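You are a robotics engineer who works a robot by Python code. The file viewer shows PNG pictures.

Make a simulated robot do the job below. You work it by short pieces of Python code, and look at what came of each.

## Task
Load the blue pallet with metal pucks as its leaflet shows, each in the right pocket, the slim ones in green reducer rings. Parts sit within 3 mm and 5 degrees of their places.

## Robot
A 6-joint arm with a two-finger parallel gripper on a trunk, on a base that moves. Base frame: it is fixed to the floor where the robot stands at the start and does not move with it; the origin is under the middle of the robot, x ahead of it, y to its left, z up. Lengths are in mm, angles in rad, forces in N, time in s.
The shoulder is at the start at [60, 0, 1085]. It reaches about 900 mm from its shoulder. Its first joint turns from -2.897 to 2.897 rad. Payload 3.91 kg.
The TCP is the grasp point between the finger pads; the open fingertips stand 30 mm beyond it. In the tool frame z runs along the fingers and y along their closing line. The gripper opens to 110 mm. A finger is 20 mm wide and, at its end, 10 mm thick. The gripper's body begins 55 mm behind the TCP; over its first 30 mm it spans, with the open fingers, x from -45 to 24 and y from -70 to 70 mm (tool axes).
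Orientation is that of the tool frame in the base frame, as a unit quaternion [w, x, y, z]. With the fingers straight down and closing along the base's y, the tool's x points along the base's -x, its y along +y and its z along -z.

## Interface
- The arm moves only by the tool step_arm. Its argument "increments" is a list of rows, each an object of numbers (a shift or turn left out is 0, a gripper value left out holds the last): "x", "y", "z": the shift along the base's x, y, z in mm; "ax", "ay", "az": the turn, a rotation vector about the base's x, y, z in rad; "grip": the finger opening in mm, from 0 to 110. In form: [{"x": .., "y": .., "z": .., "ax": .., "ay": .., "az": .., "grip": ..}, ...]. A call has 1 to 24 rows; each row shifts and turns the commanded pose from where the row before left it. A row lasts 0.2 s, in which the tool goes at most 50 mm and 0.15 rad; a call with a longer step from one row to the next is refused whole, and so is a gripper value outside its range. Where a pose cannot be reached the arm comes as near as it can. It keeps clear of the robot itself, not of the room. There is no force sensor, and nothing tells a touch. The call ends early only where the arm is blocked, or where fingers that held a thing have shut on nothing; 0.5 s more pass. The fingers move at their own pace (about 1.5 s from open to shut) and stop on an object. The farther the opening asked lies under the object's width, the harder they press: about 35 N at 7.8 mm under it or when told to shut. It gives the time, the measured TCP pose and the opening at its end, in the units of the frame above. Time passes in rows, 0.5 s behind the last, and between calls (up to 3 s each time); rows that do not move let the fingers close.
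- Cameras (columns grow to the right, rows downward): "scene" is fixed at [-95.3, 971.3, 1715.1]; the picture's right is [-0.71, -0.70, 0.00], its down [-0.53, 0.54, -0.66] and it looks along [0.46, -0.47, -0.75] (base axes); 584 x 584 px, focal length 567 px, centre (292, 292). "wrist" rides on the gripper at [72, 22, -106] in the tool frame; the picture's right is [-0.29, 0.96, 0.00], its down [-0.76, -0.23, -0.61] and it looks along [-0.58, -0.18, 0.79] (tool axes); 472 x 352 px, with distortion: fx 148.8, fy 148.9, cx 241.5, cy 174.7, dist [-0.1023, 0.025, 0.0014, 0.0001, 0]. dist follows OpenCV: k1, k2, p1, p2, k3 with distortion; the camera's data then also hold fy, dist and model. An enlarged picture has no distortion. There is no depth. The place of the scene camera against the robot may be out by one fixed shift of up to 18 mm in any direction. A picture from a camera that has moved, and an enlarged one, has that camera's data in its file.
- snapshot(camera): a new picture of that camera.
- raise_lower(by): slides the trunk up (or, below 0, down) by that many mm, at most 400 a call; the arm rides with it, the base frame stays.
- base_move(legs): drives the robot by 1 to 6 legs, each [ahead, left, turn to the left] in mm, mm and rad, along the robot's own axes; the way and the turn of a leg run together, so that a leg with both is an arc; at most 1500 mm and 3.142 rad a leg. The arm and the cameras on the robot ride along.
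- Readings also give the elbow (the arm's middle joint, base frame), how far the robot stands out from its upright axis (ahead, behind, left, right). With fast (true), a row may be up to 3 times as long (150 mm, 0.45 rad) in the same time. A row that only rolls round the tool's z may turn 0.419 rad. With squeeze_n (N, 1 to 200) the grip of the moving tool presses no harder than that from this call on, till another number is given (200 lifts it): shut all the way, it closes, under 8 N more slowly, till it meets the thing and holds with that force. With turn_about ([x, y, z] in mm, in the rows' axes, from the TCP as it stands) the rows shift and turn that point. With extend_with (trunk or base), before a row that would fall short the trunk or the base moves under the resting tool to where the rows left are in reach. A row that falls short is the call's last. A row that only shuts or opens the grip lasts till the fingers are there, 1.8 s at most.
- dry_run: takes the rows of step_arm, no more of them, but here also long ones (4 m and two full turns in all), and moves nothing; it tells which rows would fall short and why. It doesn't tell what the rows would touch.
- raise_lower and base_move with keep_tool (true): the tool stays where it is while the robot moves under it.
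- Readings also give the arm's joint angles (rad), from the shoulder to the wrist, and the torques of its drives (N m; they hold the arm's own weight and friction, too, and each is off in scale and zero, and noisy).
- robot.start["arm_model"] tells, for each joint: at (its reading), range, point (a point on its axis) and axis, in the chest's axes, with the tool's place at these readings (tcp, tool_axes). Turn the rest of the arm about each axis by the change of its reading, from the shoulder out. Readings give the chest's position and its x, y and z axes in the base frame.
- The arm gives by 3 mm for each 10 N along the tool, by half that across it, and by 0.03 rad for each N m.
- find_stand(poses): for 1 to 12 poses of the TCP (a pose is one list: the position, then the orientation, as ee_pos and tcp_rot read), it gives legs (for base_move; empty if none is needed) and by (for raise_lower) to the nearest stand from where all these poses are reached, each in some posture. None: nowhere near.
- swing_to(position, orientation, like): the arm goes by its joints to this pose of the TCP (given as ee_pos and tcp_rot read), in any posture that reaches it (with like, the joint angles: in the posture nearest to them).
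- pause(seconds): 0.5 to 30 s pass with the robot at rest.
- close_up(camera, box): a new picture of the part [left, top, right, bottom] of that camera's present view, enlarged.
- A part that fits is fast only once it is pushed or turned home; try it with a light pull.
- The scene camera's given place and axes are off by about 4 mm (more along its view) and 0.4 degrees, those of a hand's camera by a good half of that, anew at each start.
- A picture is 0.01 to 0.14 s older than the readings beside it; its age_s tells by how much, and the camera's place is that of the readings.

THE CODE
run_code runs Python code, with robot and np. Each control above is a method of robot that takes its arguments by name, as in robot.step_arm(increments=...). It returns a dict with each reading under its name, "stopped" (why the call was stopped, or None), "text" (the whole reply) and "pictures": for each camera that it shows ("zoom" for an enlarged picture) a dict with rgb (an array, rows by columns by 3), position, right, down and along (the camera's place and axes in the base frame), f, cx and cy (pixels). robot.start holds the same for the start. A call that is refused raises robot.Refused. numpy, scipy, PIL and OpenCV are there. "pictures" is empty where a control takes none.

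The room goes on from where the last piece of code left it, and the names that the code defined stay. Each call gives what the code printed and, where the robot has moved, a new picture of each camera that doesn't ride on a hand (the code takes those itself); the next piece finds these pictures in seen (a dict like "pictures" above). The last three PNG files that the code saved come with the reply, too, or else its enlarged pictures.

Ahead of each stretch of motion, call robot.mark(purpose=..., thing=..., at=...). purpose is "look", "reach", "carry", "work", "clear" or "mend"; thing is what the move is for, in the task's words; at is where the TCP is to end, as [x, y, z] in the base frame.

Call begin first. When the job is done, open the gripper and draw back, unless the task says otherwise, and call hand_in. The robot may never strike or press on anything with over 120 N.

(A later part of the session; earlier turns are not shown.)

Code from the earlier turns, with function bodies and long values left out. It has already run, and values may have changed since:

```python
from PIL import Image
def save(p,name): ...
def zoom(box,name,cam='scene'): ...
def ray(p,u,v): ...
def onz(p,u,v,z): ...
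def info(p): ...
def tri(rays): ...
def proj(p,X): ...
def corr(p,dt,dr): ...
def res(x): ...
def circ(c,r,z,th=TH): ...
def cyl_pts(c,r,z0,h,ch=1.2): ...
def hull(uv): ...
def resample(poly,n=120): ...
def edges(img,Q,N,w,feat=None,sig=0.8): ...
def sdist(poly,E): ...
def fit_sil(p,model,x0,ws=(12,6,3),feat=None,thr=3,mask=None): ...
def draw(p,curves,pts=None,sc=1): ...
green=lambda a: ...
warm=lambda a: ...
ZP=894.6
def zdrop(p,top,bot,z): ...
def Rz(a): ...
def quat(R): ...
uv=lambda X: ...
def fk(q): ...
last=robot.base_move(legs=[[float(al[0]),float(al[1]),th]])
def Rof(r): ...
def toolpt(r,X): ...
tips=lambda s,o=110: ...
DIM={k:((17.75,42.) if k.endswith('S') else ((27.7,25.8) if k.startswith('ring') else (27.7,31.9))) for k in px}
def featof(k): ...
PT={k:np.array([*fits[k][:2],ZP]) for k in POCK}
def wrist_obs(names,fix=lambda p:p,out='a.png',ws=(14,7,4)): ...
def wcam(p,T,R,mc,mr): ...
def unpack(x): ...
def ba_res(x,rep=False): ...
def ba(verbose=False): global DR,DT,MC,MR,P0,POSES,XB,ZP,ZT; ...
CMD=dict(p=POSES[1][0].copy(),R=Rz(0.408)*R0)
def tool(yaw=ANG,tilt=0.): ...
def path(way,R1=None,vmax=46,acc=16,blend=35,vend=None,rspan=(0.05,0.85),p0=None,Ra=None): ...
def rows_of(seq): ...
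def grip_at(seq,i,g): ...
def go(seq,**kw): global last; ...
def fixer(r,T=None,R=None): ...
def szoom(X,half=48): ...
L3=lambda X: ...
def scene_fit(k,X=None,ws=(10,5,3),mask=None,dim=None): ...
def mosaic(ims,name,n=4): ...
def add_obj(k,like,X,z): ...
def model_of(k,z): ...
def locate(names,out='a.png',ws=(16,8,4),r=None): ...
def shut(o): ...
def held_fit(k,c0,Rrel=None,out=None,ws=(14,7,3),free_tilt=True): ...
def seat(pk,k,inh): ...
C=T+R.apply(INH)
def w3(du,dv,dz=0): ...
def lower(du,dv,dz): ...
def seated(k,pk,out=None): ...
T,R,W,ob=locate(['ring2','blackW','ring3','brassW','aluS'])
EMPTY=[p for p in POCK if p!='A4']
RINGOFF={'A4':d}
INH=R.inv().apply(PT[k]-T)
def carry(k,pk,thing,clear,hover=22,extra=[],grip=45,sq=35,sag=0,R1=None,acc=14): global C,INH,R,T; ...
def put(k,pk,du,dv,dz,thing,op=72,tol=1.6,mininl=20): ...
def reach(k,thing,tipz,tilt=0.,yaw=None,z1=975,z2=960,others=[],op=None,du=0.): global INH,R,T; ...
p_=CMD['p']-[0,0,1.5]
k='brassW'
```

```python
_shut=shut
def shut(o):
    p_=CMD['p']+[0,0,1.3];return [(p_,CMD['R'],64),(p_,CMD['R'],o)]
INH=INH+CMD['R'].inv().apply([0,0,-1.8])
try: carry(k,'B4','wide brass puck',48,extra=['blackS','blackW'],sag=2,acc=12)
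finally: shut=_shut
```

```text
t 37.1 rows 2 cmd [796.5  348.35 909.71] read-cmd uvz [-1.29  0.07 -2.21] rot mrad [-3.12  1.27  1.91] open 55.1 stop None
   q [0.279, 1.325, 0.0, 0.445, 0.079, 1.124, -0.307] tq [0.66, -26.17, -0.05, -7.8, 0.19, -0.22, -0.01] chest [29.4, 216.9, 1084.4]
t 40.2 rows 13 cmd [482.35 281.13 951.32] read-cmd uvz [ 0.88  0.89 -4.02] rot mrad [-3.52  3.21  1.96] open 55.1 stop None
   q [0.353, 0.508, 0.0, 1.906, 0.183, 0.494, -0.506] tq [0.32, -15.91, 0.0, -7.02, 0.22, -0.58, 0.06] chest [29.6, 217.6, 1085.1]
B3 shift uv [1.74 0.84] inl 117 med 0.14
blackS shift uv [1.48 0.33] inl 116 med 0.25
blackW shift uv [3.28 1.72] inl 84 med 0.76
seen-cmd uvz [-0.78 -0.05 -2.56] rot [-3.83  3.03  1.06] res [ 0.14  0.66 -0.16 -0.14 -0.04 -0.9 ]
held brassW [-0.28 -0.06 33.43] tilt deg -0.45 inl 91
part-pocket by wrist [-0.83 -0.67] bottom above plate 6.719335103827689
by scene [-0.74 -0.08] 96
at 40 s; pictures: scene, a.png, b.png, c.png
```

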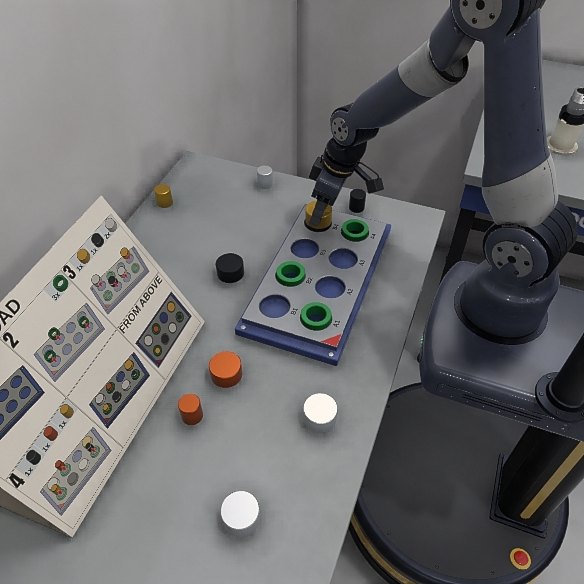

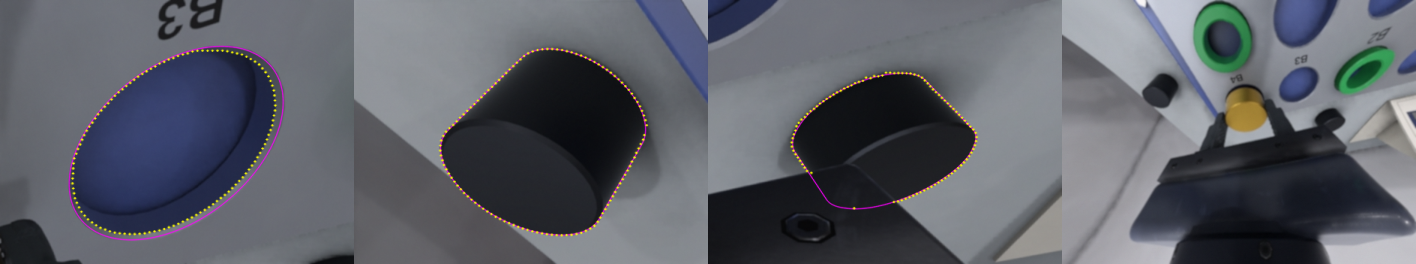

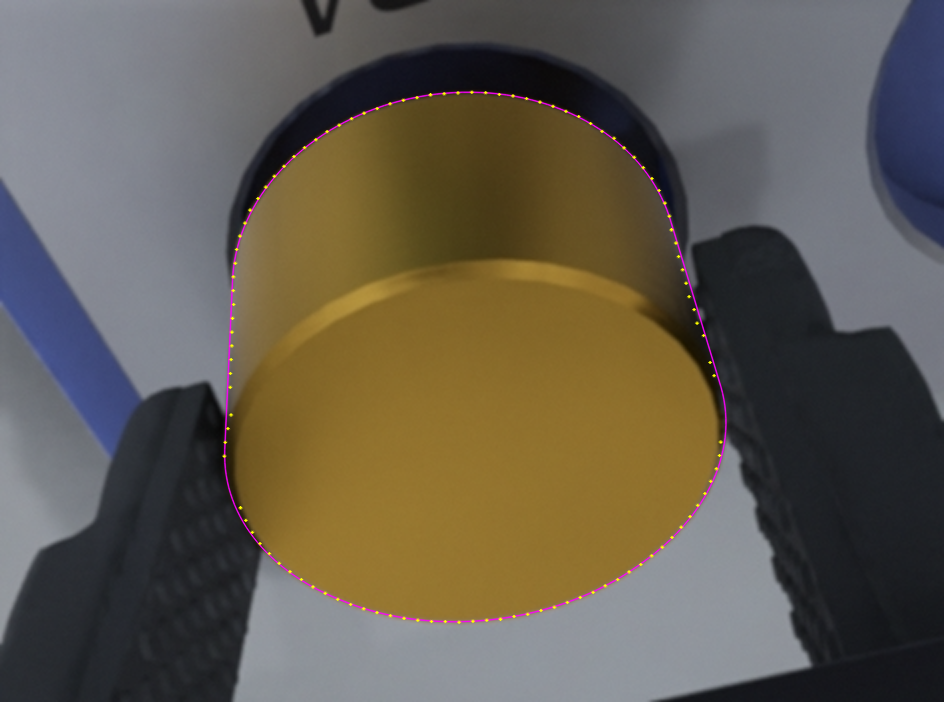

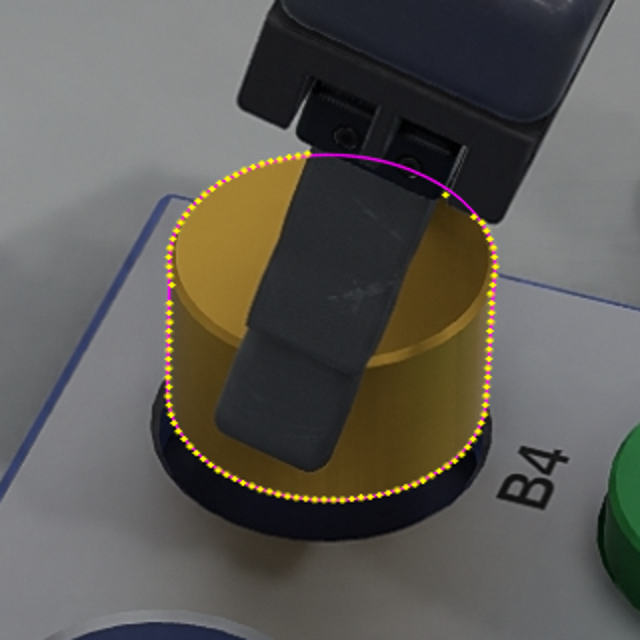

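```python
put('brassW','B4',0.7,0.4,21.3,'wide brass puck',tol=2.2,mininl=12)
k='blackW';reach(k,'wide black puck',19.5,tilt=0.,others=['B3','B1','aluS'],du=0.7,z1=975,z2=968)
seated('brassW','B4','c.png');
```

```text
t 41.8 rows 5 cmd [482.83 281.78 930.02] read-cmd uvz [-0.62  1.16 -2.92] rot mrad [-3.52  3.21  1.96] open 55.1 stop None
   q [0.349, 0.559, 0.0, 1.916, 0.206, 0.435, -0.529] tq [0.59, -15.61, 0.03, -6.62, 0.27, -0.62, 0.0] chest [29.7, 217.6, 1085.1]
seated? brassW B4 top face off uv [-0.12 -0.17] inl 30
t 43.3 rows 1 cmd [482.83 281.78 930.02] read-cmd uvz [-0.79  1.02 -3.12] rot mrad [ 1.57 -1.81  2.31] open 72.1 stop None
   q [0.353, 0.559, 0.0, 1.92, 0.223, 0.426, -0.548] tq [-0.05, -12.65, -0.15, -5.1, 0.17, -0.38, 0.04] chest [29.3, 217.6, 1085.1]
still there? blackW [0.03 0.  ] 116
t 46.4 rows 10 cmd [538.84 493.89 909.42] read-cmd uvz [ 0.1  -0.68 -3.12] rot mrad [-3.51 -2.77  7.2 ] open 72.1 stop None
   q [-0.099, 0.901, 0.0, 1.299, -0.005, 0.944, 0.094] tq [0.38, -20.26, -0.07, -5.94, 0.11, -0.1, 0.0] chest [27.6, 218.8, 1085.2]
blackW shift uv [0.29 0.84] inl 99 med 0.51
aluS shift uv [-0.76  2.92] inl 74 med 0.78
seen-cmd uvz [-0.51 -1.06 -0.96] rot [-2.79 -1.95  5.11] res [-0.11 -0.21  0.07  0.28]
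in tool [ 0.21  1.17 32.59] seen
seated? brassW B4 top face off uv [0.06 0.32] inl 51
at 46 s; pictures: scene, a.png, c.png
```

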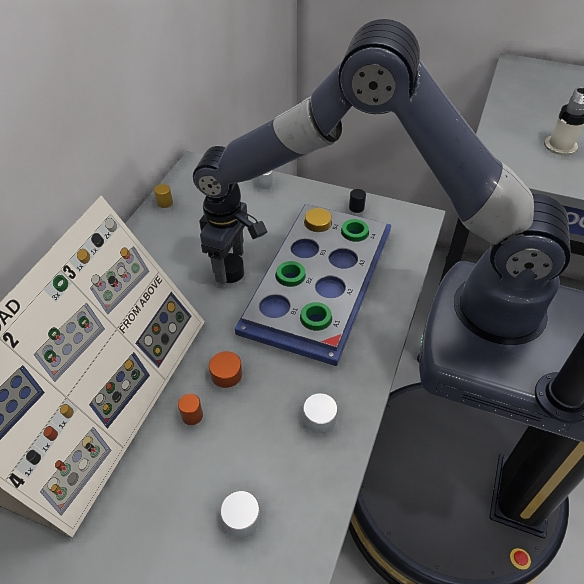

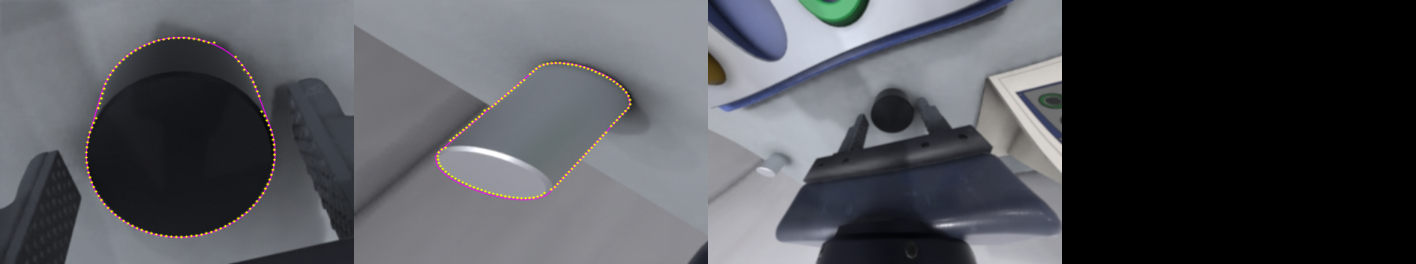

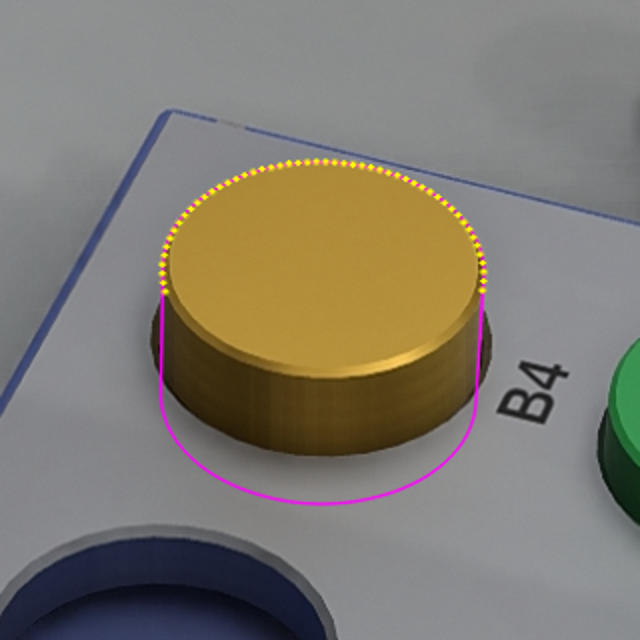

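```python
carry(k,'A2','wide black puck',50,extra=['blackS','copW'],sag=2,acc=13)
```

```text
t 47.2 rows 1 cmd [538.84 493.89 909.42] read-cmd uvz [ 0.08 -0.46 -2.92] rot mrad [-3.51 -2.77  7.2 ] open 54.8 stop None
   q [-0.099, 0.901, 0.0, 1.297, -0.003, 0.946, 0.094] tq [0.24, -19.87, -0.15, -6.1, -0.06, -0.07, 0.08] chest [27.6, 218.9, 1085.2]
t 49.6 rows 10 cmd [350.81 402.03 952.36] read-cmd uvz [-1.18  0.81 -2.56] rot mrad [-5.47 -3.18  7.2 ] open 54.8 stop None
   q [-0.136, 0.408, 0.0, 2.03, -0.005, 0.705, 0.134] tq [-0.14, -12.27, -0.07, -6.18, 0.02, -0.06, 0.07] chest [27.3, 218.7, 1085.2]
A3 shift uv [0.76 1.35] inl 85 med 0.26
B1 shift uv [1.73 1.28] inl 41 med 0.17
B3 shift uv [ 21.05 -50.23] inl 8 med 0.48
blackS shift uv [0.44 1.43] inl 109 med 0.25
copW shift uv [2.76 2.28] inl 71 med 0.95
seen-cmd uvz [-1.53 -0.87 -1.6 ] rot [-5.06 -0.78  6.11] res [ 0.04  1.01 -0.19 -0.62  0.01 -0.7 ]
held blackW [ 0.23 -0.07 32.56] tilt deg 0.24 inl 94
part-pocket by wrist [-1.39 -1.6 ] bottom above plate 8.431211404141209
by scene [-1.18 -0.97] 88
at 50 s; pictures: scene, a.png, b.png, c.png
```

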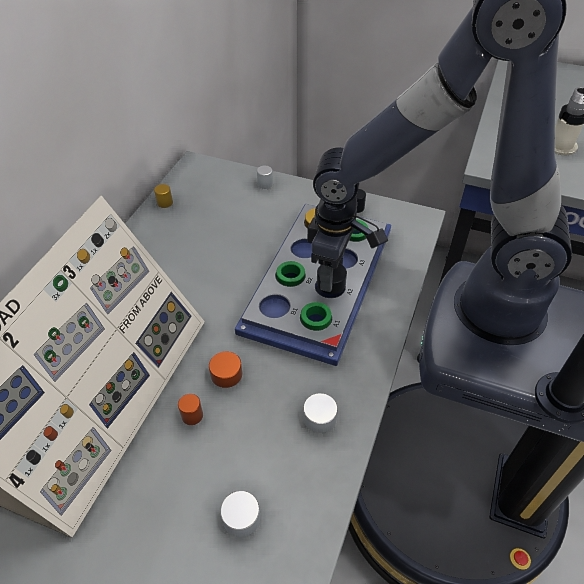

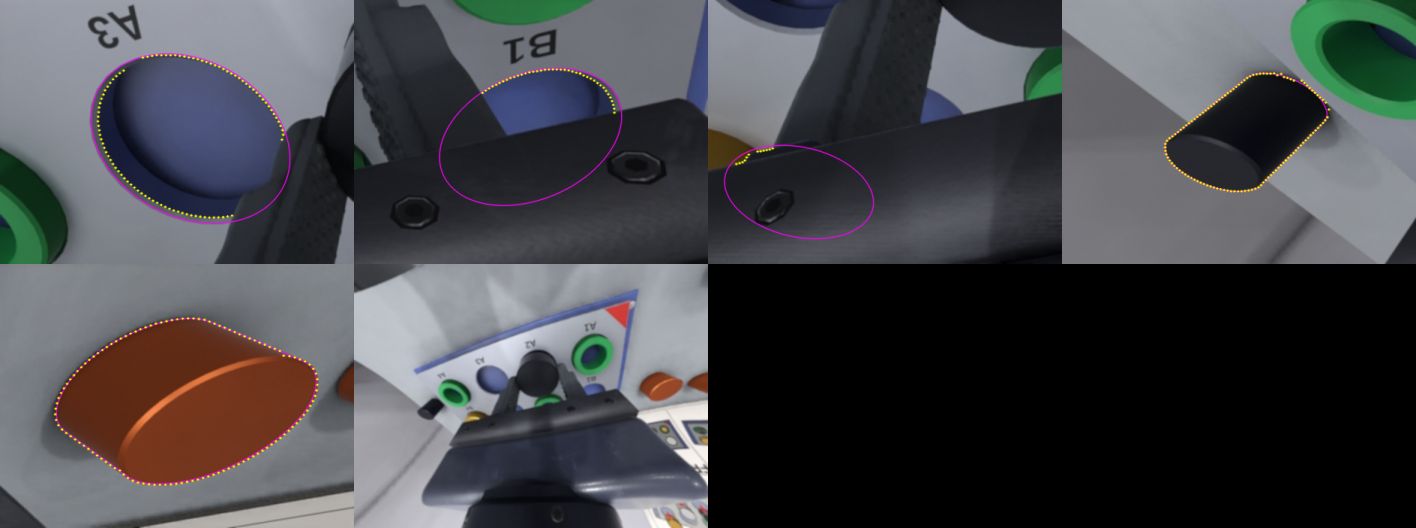

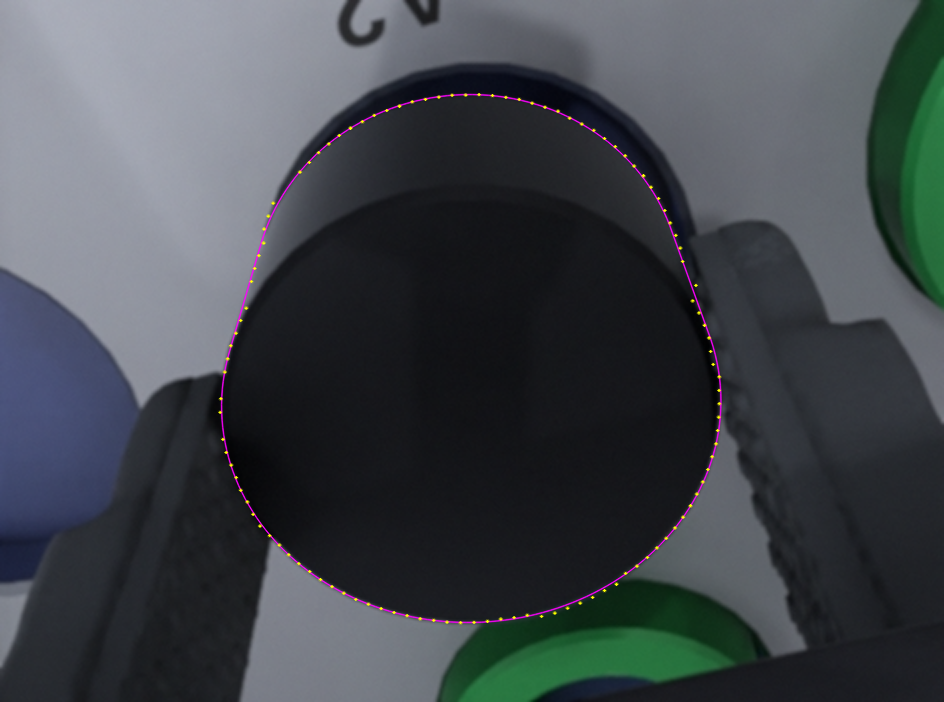

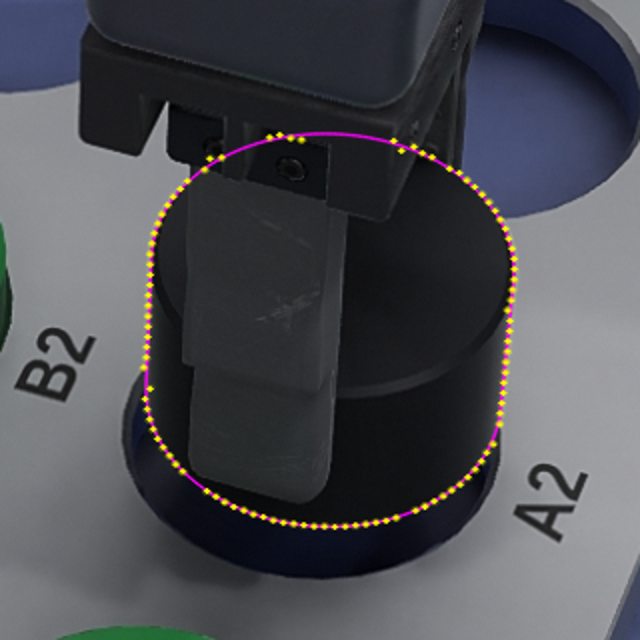

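```python
put('blackW','A2',1.2,1.2,22.8,'wide black puck',op=70,tol=2.2,mininl=12)
k='alu2';reach(k,'wide silver puck',19.5,others=['copS','copW','alu1'],du=0.5,z1=975,z2=968)
seated('blackW','A2','c.png');
```

```text
t 50.7 rows 5 cmd [351.43 403.61 929.56] read-cmd uvz [-0.89  1.04 -2.06] rot mrad [-4.73  3.11  9.16] open 54.8 stop None
   q [-0.138, 0.475, 0.0, 2.039, -0.005, 0.634, 0.134] tq [1.17, -13.11, -0.03, -6.43, -0.06, -0.31, -0.01] chest [28.3, 218.2, 1085.1]
seated? blackW A2 top face off uv [ 0.62 -0.93] inl 32
t 51.3 rows 1 cmd [351.43 403.61 929.56] read-cmd uvz [-0.38 -1.04 -2.56] rot mrad [ 3.18 -5.47  7.2 ] open 69.7 stop None
   q [-0.134, 0.475, 0.0, 2.04, -0.002, 0.623, 0.129] tq [-0.08, -11.62, 0.08, -4.17, -0.04, -0.1, 0.08] chest [28.4, 218.0, 1085.2]
still there? alu2 [-0.06 -0.03] 120
t 54.8 rows 15 cmd [159.61 808.07 909.42] read-cmd uvz [-0.56 -1.03 -2.12] rot mrad [-1.96 -0.41  4.83] open 69.7 stop None
   q [-1.028, 1.009, 0.0, 1.079, 0.0, 1.054, 1.023] tq [0.2, -21.62, -0.04, -6.43, 0.07, -0.15, 0.04] chest [27.3, 219.6, 1084.8]
alu2 shift uv [0.45 2.62] inl 45 med 1.66
copS shift uv [0. 0.] inl 0 med nan
copW shift uv [0. 0.] inl 0 med nan
alu1 shift uv [-0.43  1.41] inl 80 med 0.75
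seen-cmd uvz [ 0.04 -0.89 -0.44] rot [-1.21 -0.26  2.56] res [-0.01  0.04]
in tool [ 0.54  0.93 33.11] NOT SEEN
seated? blackW A2 top face off uv [ 0.54 -0.53] inl 39
at 55 s; pictures: scene, a.png, c.png
```

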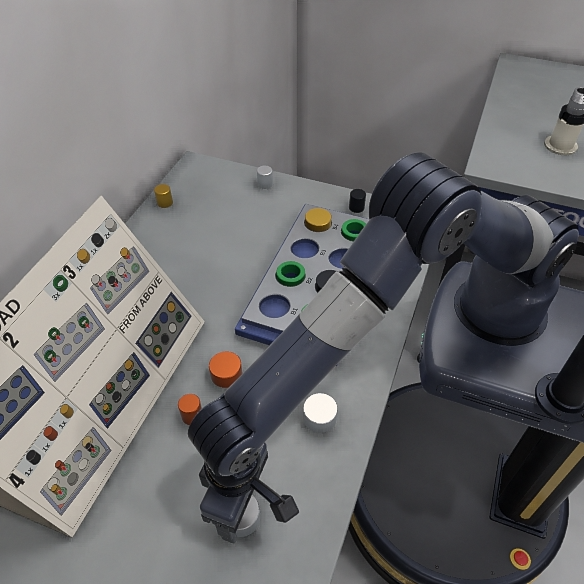

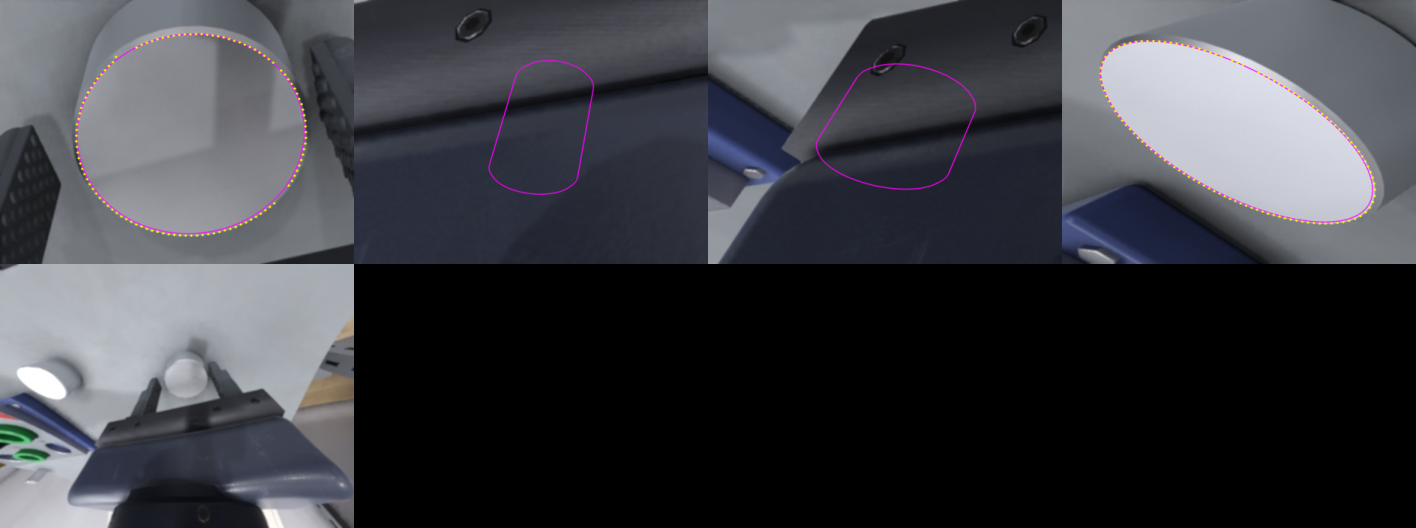

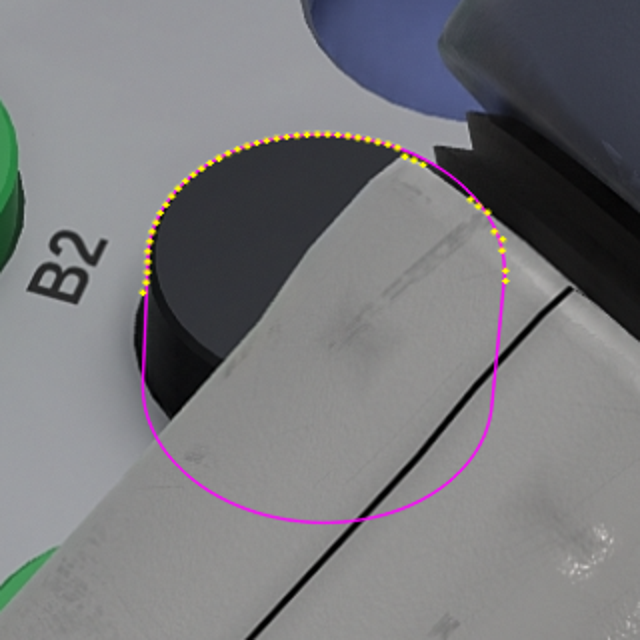

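```python
INH[0]=0;carry(k,'B1','wide silver puck',50,extra=['copW','copS'],sag=1,acc=13)
```

```text
t 55.6 rows 1 cmd [159.61 808.07 909.42] read-cmd uvz [-1.72  0.57 -2.62] rot mrad [-1.96 -0.41  4.83] open 55.0 stop None
   q [-1.03, 1.011, 0.0, 1.075, 0.0, 1.056, 1.023] tq [0.24, -22.35, -0.08, -6.21, -0.06, -0.03, 0.09] chest [27.3, 219.7, 1084.8]
t 58.7 rows 14 cmd [392.97 509.37 951.88] read-cmd uvz [-0.78  1.13 -3.08] rot mrad [-1.96 -0.41  4.83] open 55.0 stop None
   q [-0.305, 0.599, 0.0, 1.709, -0.002, 0.836, 0.302] tq [0.1, -16.28, -0.07, -5.87, 0.04, -0.09, 0.08] chest [27.8, 218.5, 1085.2]
A3 shift uv [-0.08  2.52] inl 111 med 0.14
B3 shift uv [-0.32  2.25] inl 120 med 0.24
copW shift uv [0.95 1.95] inl 112 med 0.46
copS shift uv [1.52 2.31] inl 90 med 0.25
seen-cmd uvz [-0.73 -1.15 -1.48] rot [-2.92 -0.54  5.41] res [-0.07 -0.    0.09  0.24 -0.09  0.16 -0.03 -0.47]
held alu2 [ 0.06 -0.01 31.01] tilt deg -0.29 inl 92
part-pocket by wrist [-0.61 -1.75] bottom above plate 9.614765777271032
by scene [-0.94 -0.31] 35
at 59 s; pictures: scene, a.png, b.png, c.png
```

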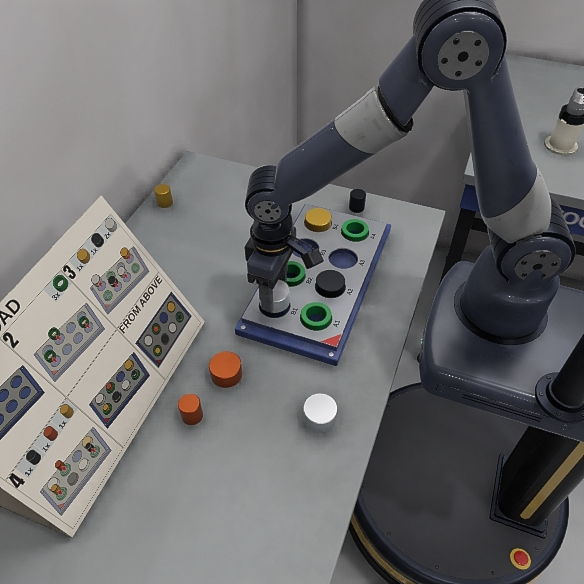

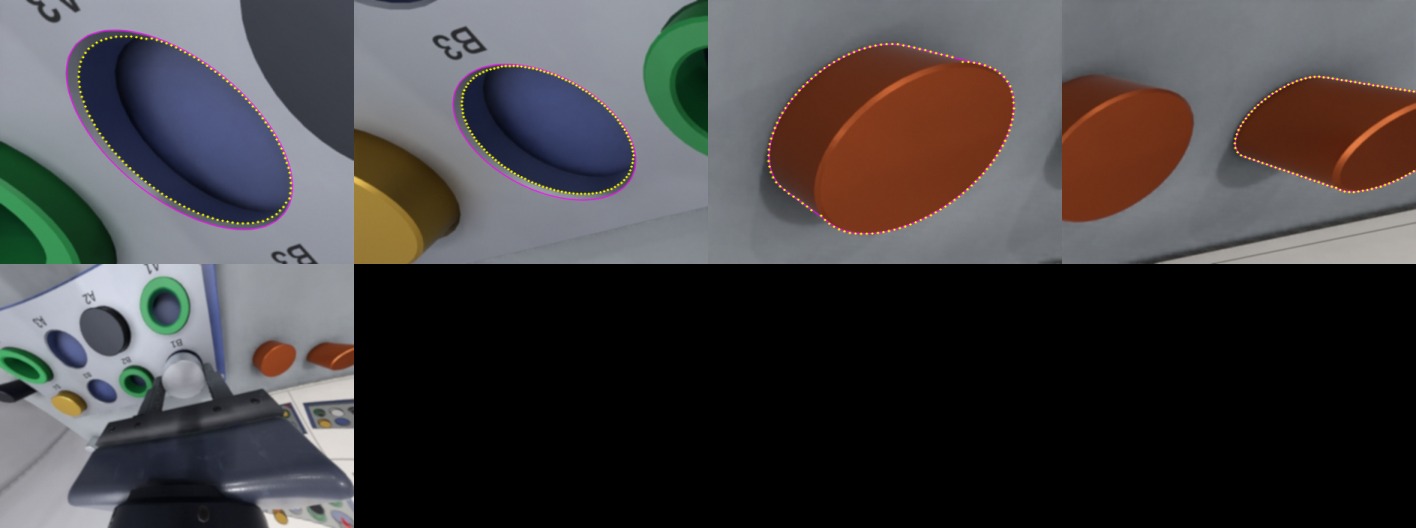

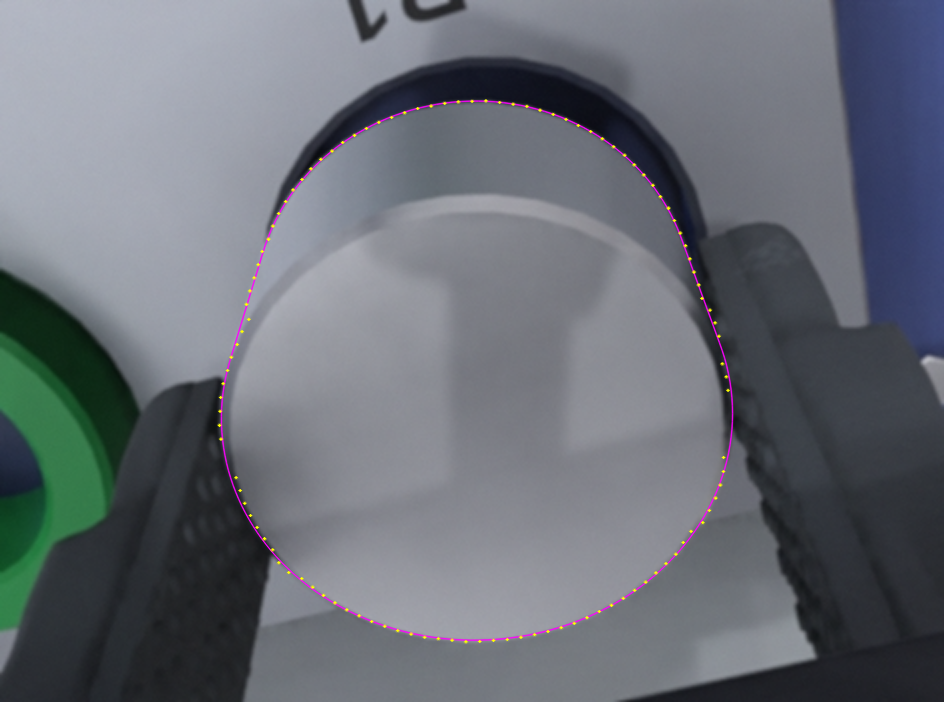

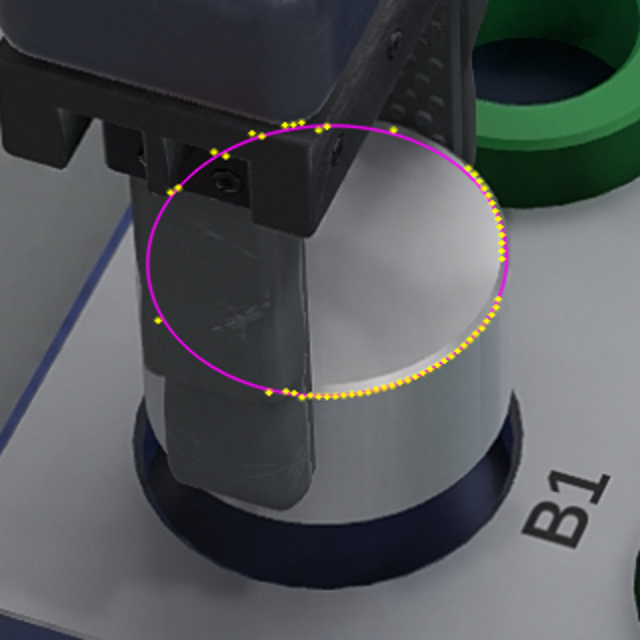

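```python
put('alu2','B1',0.7,1.4,23.0,'wide silver puck',op=70,tol=2.5,mininl=12)
k='alu1';reach(k,'wide silver puck',19.5,others=['copS','copW'],du=0.5,z1=975,z2=970)
seated('alu2','B1','c.png');
```

```text
t 59.9 rows 5 cmd [393.05 510.94 928.88] read-cmd uvz [-1.11 -0.43 -2.08] rot mrad [ 0.   -0.    4.83] open 55.0 stop None
   q [-0.307, 0.648, 0.0, 1.717, 0.0, 0.778, 0.3] tq [0.89, -16.03, -0.01, -5.59, -0.3, -0.16, 0.05] chest [27.7, 218.6, 1085.2]
seated? alu2 B1 top face off uv [-0.69 -0.3 ] inl 36
t 60.5 rows 1 cmd [393.05 510.94 928.88] read-cmd uvz [-1.35 -0.22 -2.58] rot mrad [-2.36  1.55  4.83] open 69.8 stop None
   q [-0.309, 0.648, 0.0, 1.717, 0.0, 0.777, 0.302] tq [-0.07, -15.49, 0.03, -5.21, -0.04, 0.01, 0.08] chest [27.7, 218.5, 1085.3]
still there? alu1 [-0.06 -0.03] 120
t 63.0 rows 11 cmd [187.88 607.46 909.42] read-cmd uvz [-1.23  0.14 -2.82] rot mrad [-2.36  1.55  4.83] open 69.8 stop None
   q [-0.885, 0.646, 0.0, 1.824, 0.0, 0.674, 0.88] tq [0.67, -15.14, -0.09, -4.43, 0.15, -0.15, 0.03] chest [28.5, 218.1, 1084.6]
alu1 shift uv [-0.34  1.13] inl 80 med 0.78
copS shift uv [0. 0.] inl 0 med nan
copW shift uv [0. 0.] inl 0 med nan
seen-cmd uvz [-0.4  -1.03 -1.17] rot [-1.23  0.74  2.41] res [-0.05  0.03]
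in tool [ 0.06  1.05 32.38] seen
seated? alu2 B1 top face off uv [ 0.38 -0.76] inl 120
at 63 s; pictures: scene, a.png, c.png
```

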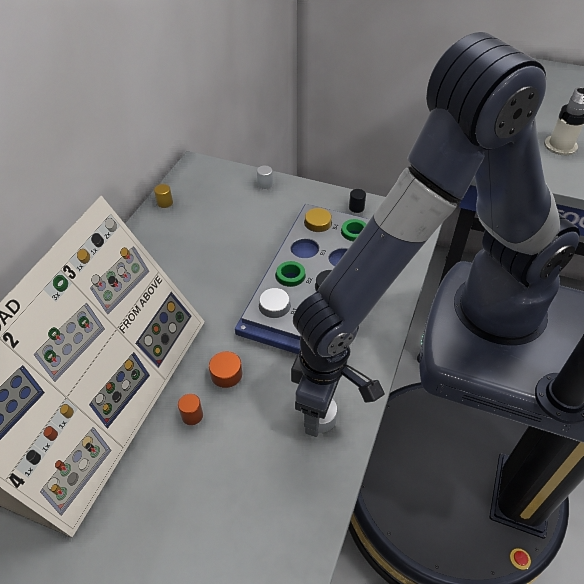

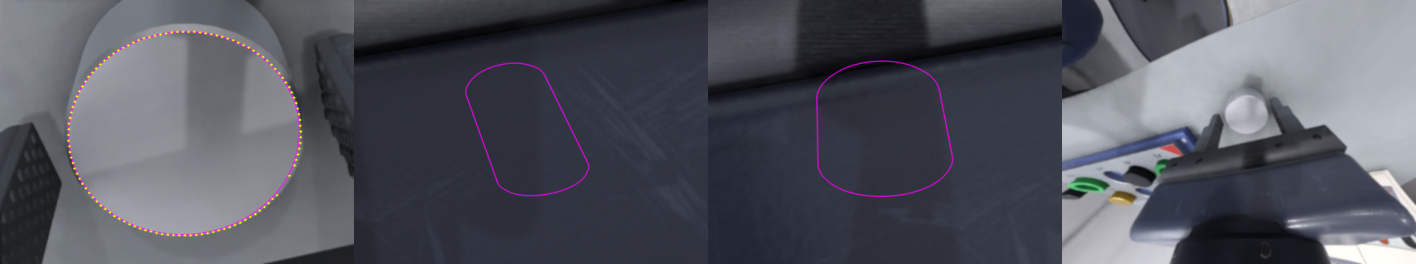

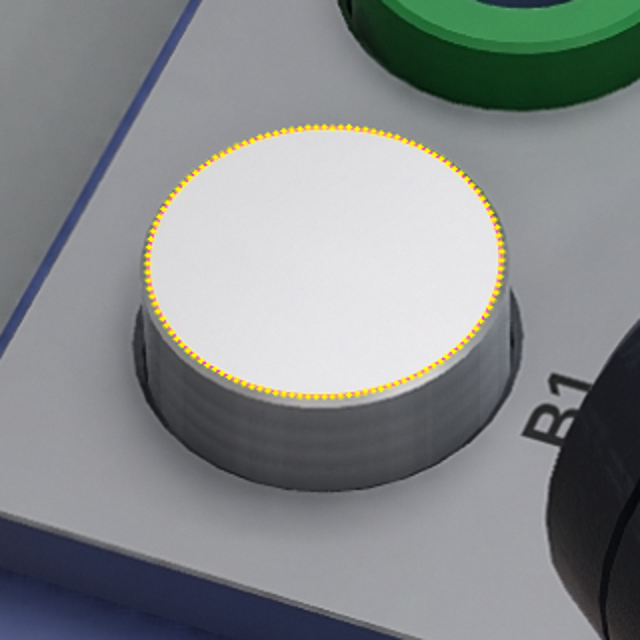

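```python
def carry(k,pk,thing,clear,hover=22,extra=[],grip=45,sq=35,sag=0,R1=None,acc=14,bias=(0.9,0.5)):
    global INH,T,R,C
    go(shut(grip),squeeze_n=sq)
    assert abs(last['opening']-2*DIM[k][0])<4
    Rrel=CMD['R'].inv();R1=CMD['R'] if R1 is None else R1
    s_=np.r_[PT[pk][:2],ZP-14+DIM[k][1]/2+sag]-R1.apply(INH)+w3(*bias)
    robot.mark(purpose='carry',thing=thing,at=L3(s_))
    zc=s_[2]+clear
    go(path([np.r_[CMD['p'][:2],zc],np.r_[s_[:2],zc],s_+[0,0,hover]],R1,blend=22,acc=acc,rspan=(.2,.85)))
    T,R,W,ob=locate([p for p in EMPTY if p!=pk]+extra)
    INH=held_fit(k,INH,Rrel,out='b.png');C=T+R.apply(INH);print('part-pocket by wrist',uv(C-PT[pk]),'bottom above plate',C[2]-DIM[k][1]/2-ZP)
    X,inl,z,im=scene_fit(k,C);print('by scene',uv(X-PT[pk]),inl);Image.fromarray(im).resize((640,640)).save('c.png')
carry(k,'A3','wide silver puck',55,extra=['blackS'],sag=1,acc=13)
```

```text
t 63.8 rows 1 cmd [187.88 607.46 909.42] read-cmd uvz [-1.24  0.36 -3.02] rot mrad [-3.92 -0.81  4.83] open 54.7 stop None
   q [-0.887, 0.648, 0.0, 1.822, 0.0, 0.674, 0.88] tq [0.09, -14.85, -0.06, -5.06, 0.04, -0.12, 0.05] chest [28.5, 218.1, 1084.6]
t 67.6 rows 13 cmd [383.45 328.27 951.15] read-cmd uvz [-0.32  1.15 -3.15] rot mrad [-2.36  1.55  4.83] open 54.7 stop None
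   q [0.122, 0.414, 0.0, 2.026, -0.003, 0.703, -0.126] tq [-0.1, -11.36, 0.04, -5.37, 0.04, 0.07, 0.07] chest [28.0, 217.4, 1084.3]
B3 shift uv [-0.57  0.42] inl 35 med 0.31
blackS shift uv [-0.65  1.24] inl 117 med 0.48
seen-cmd uvz [ 0.1   0.19 -0.96] rot [-1.4   0.62  2.49] res [-0.02  0.05]
held alu1 [ 0.19 -0.1  31.09] tilt deg -0.32 inl 77
part-pocket by wrist [0.84 0.56] bottom above plate 9.334457584219194
by scene [0.69 1.15] 72
at 68 s; pictures: scene, a.png, b.png, c.png
```

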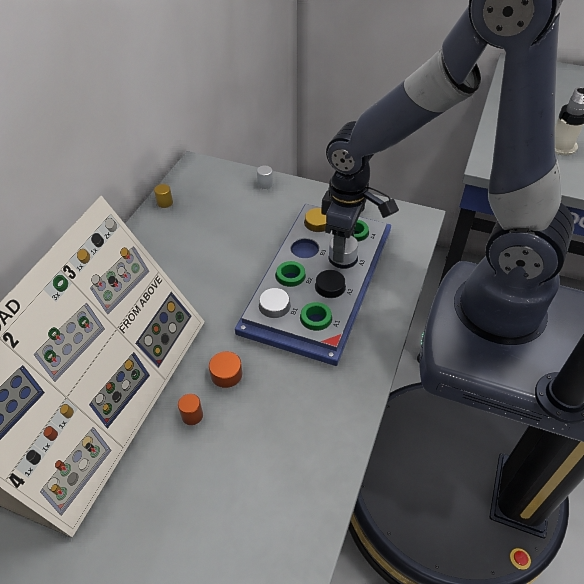

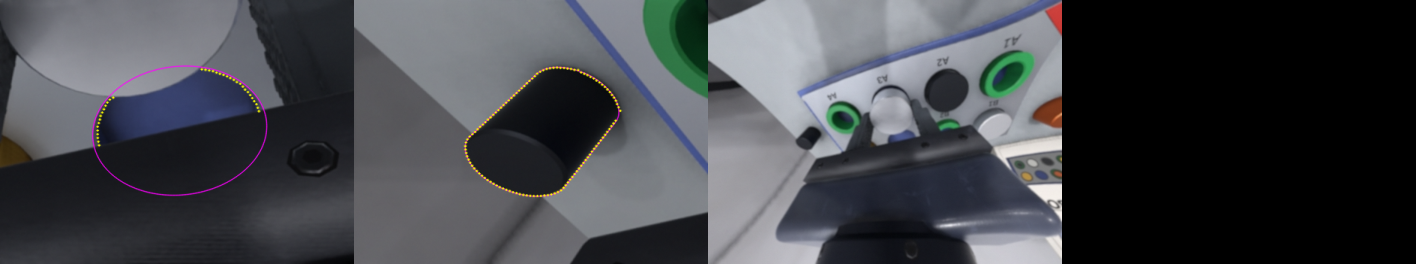

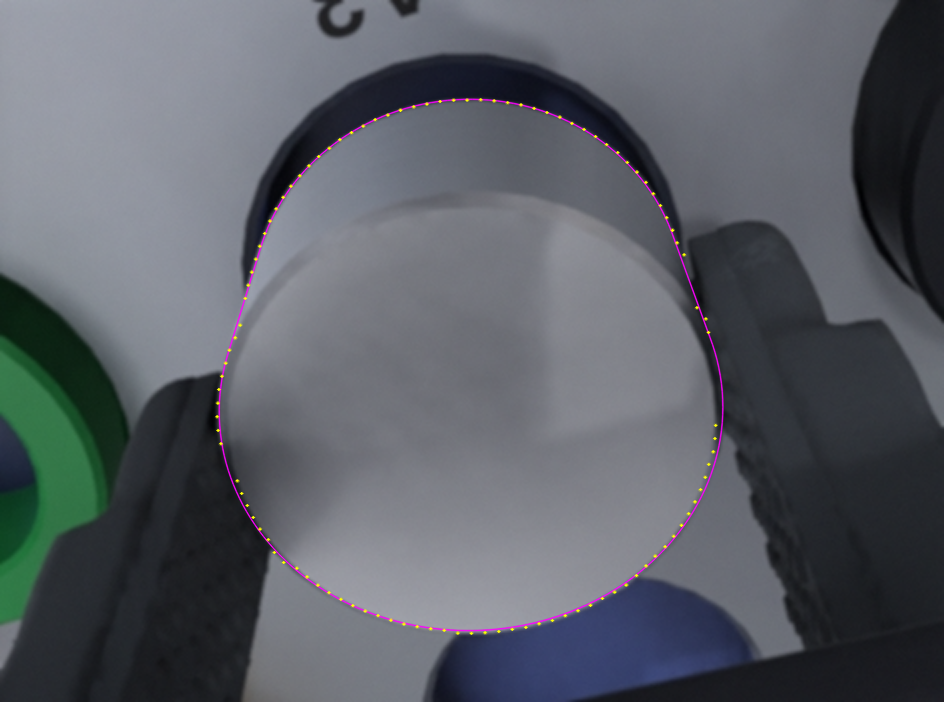

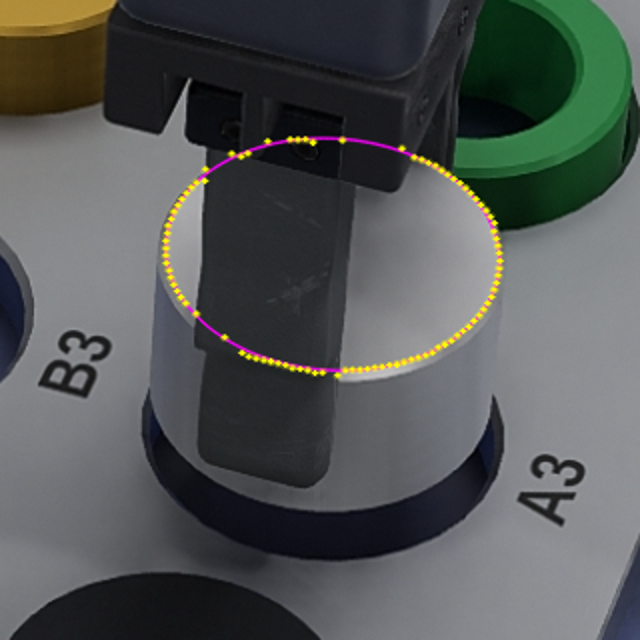

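```python
put('alu1','A3',-0.7,-0.6,22.6,'wide silver puck',op=68,tol=2.5,mininl=12)
k='blackS';reach(k,'slim black puck',30,others=['B3'],du=0.3,z1=978,z2=972,op=53)
seated('alu1','A3','c.png');
ims=[]
for r_,pk in(('ring1b','A4'),('ring2','B2'),('ring3','A1'),('blackW','A2')):
    d,inl,im=seated(r_,pk);ims.append(im)
mosaic(ims,'b.png')
```

```text
t 69.1 rows 5 cmd [383.05 327.44 928.55] read-cmd uvz [ 1.15  0.76 -2.85] rot mrad [-2.36  1.55  6.79] open 54.7 stop None
   q [0.127, 0.476, 0.0, 2.04, 0.0, 0.627, -0.134] tq [1.12, -11.96, -0.05, -4.94, -0.16, -0.27, 0.05] chest [27.9, 217.5, 1084.3]
seated? alu1 A3 top face off uv [ 0.45 -0.91] inl 67
t 69.6 rows 1 cmd [383.05 327.44 928.55] read-cmd uvz [ 1.77  0.93 -3.15] rot mrad [-2.36  1.55  6.79] open 67.5 stop None
   q [0.126, 0.478, 0.0, 2.039, 0.0, 0.627, -0.133] tq [-0.14, -11.56, -0.01, -4.19, -0.05, -0.07, 0.08] chest [28.0, 217.4, 1084.4]
still there? blackS [ 0.43 -0.58] 23
t 72.0 rows 10 cmd [485.69 159.98 919.92] read-cmd uvz [-0.58 -0.59 -3.22] rot mrad [-2.36  1.55  6.79] open 52.4 stop None
   q [0.606, 0.674, 0.0, 1.717, -0.002, 0.752, -0.611] tq [-0.09, -15.43, -0.11, -5.24, -0.03, 0.03, 0.08] chest [28.3, 216.9, 1084.3]
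blackS shift uv [ 0.6  -0.38] inl 62 med 1.03
B3 shift uv [1.3  1.02] inl 120 med 0.23
seen-cmd uvz [-0.48 -0.01 -2.46] rot [-1.76  0.67  4.11] res [ 0.03  0.09 -0.03 -0.16]
in tool [-0.23  0.06 36.54] seen
seated? alu1 A3 top face off uv [ 0.45 -0.39] inl 115
seated? ring1b A4 top face off uv [ 0.5  -0.06] inl 53
seated? ring2 B2 top face off uv [-0.36 -1.12] inl 55
seated? ring3 A1 top face off uv [ 0.41 -0.68] inl 55
seated? blackW A2 top face off uv [ 0.46 -0.63] inl 53
at 72 s; pictures: scene, a.png, c.png, b.png
```

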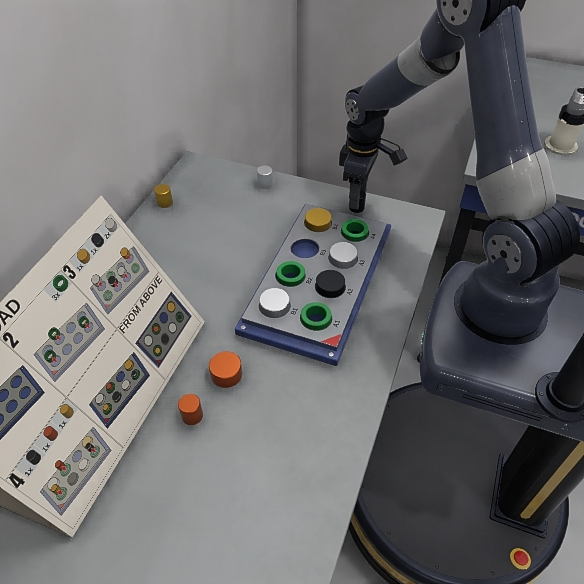

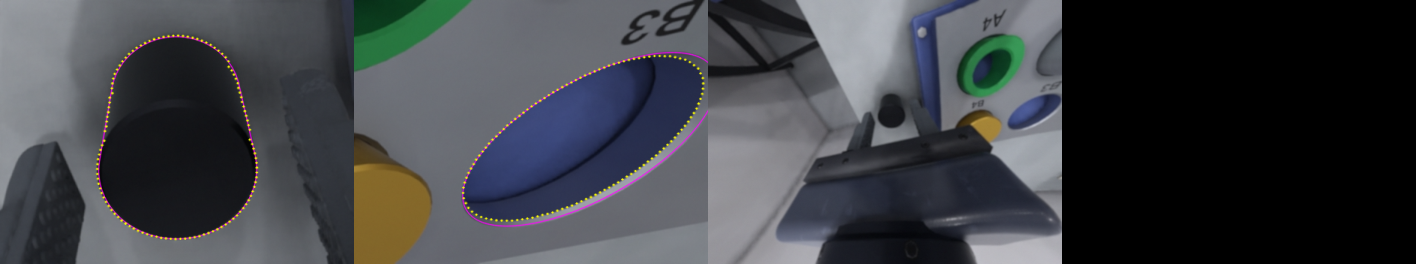

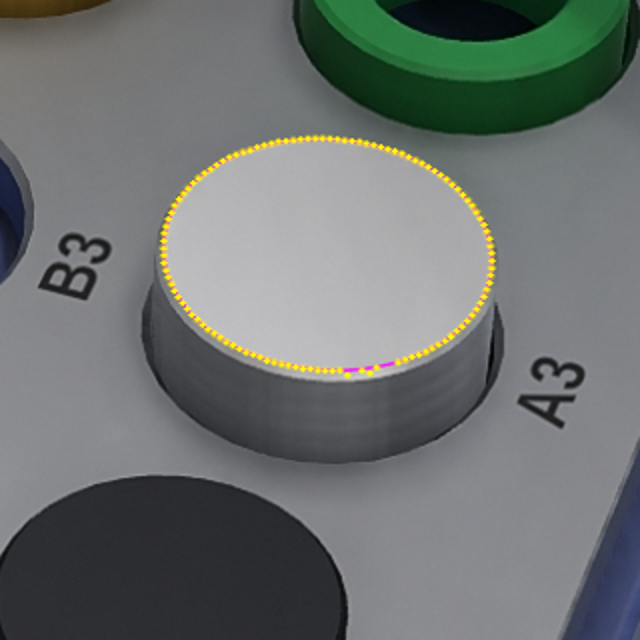

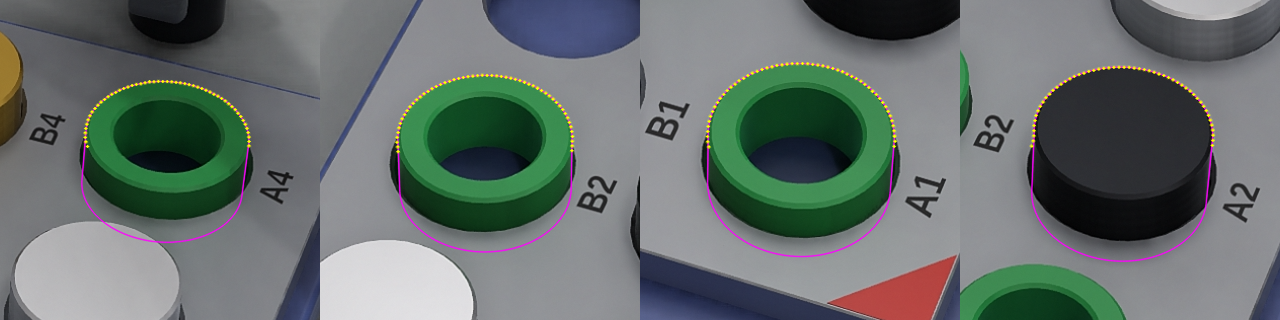

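```python
RO={'A4':(0.4,0.35),'B2':(-0.45,-0.55),'A1':(0.3,-0.25)}
for pk,o in RO.items():
    DIM['ring'+pk]=(27.7,14.2);PT['ring'+pk]=np.r_[PT[pk][:2],ZP-2+7.1]+w3(*o)
carry(k,'A4','slim black puck',52,hover=34,extra=['ringA4','ringB2','ringA1'],grip=25,sag=1.5,acc=12,bias=(0.5,0))
print('ring offset',RO['A4'])
```

```text
t 73.2 rows 1 cmd [485.69 159.98 919.92] read-cmd uvz [-0.86 -0.25 -3.62] rot mrad [-4.73  3.11  6.79] open 34.8 stop None
   q [0.606, 0.674, 0.0, 1.719, -0.003, 0.75, -0.609] tq [0.06, -15.89, -0.03, -5.48, 0.13, 0.04, 0.04] chest [28.4, 216.9, 1084.3]
t 76.0 rows 8 cmd [415.55 252.64 972.86] read-cmd uvz [-0.03  1.06 -1.86] rot mrad [-2.77  3.51  6.79] open 34.8 stop None
   q [0.37, 0.394, 0.0, 1.948, -0.002, 0.801, -0.375] tq [-0.28, -11.37, 0.02, -6.3, -0.01, -0.12, 0.07] chest [28.1, 217.2, 1084.3]
B3 shift uv [ 0.98 -0.44] inl 80 med 0.20
ringA4 shift uv [ 0.75 -0.33] inl 54 med 0.28
ringB2 shift uv [ 1.37 -0.55] inl 91 med 0.34
seen-cmd uvz [-1.26  0.81 -0.58] rot [-1.85  1.6   4.7 ] res [-0.07  0.6   0.06 -0.67]
held blackS [-0.25 -0.12 35.83] tilt deg -0.16 inl 94
part-pocket by wrist [-0.82  0.65] bottom above plate 21.635439237412697
by scene [-0.37  1.29] 90
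ring offset (0.4, 0.35)
at 76 s; pictures: scene, a.png, b.png, c.png
```

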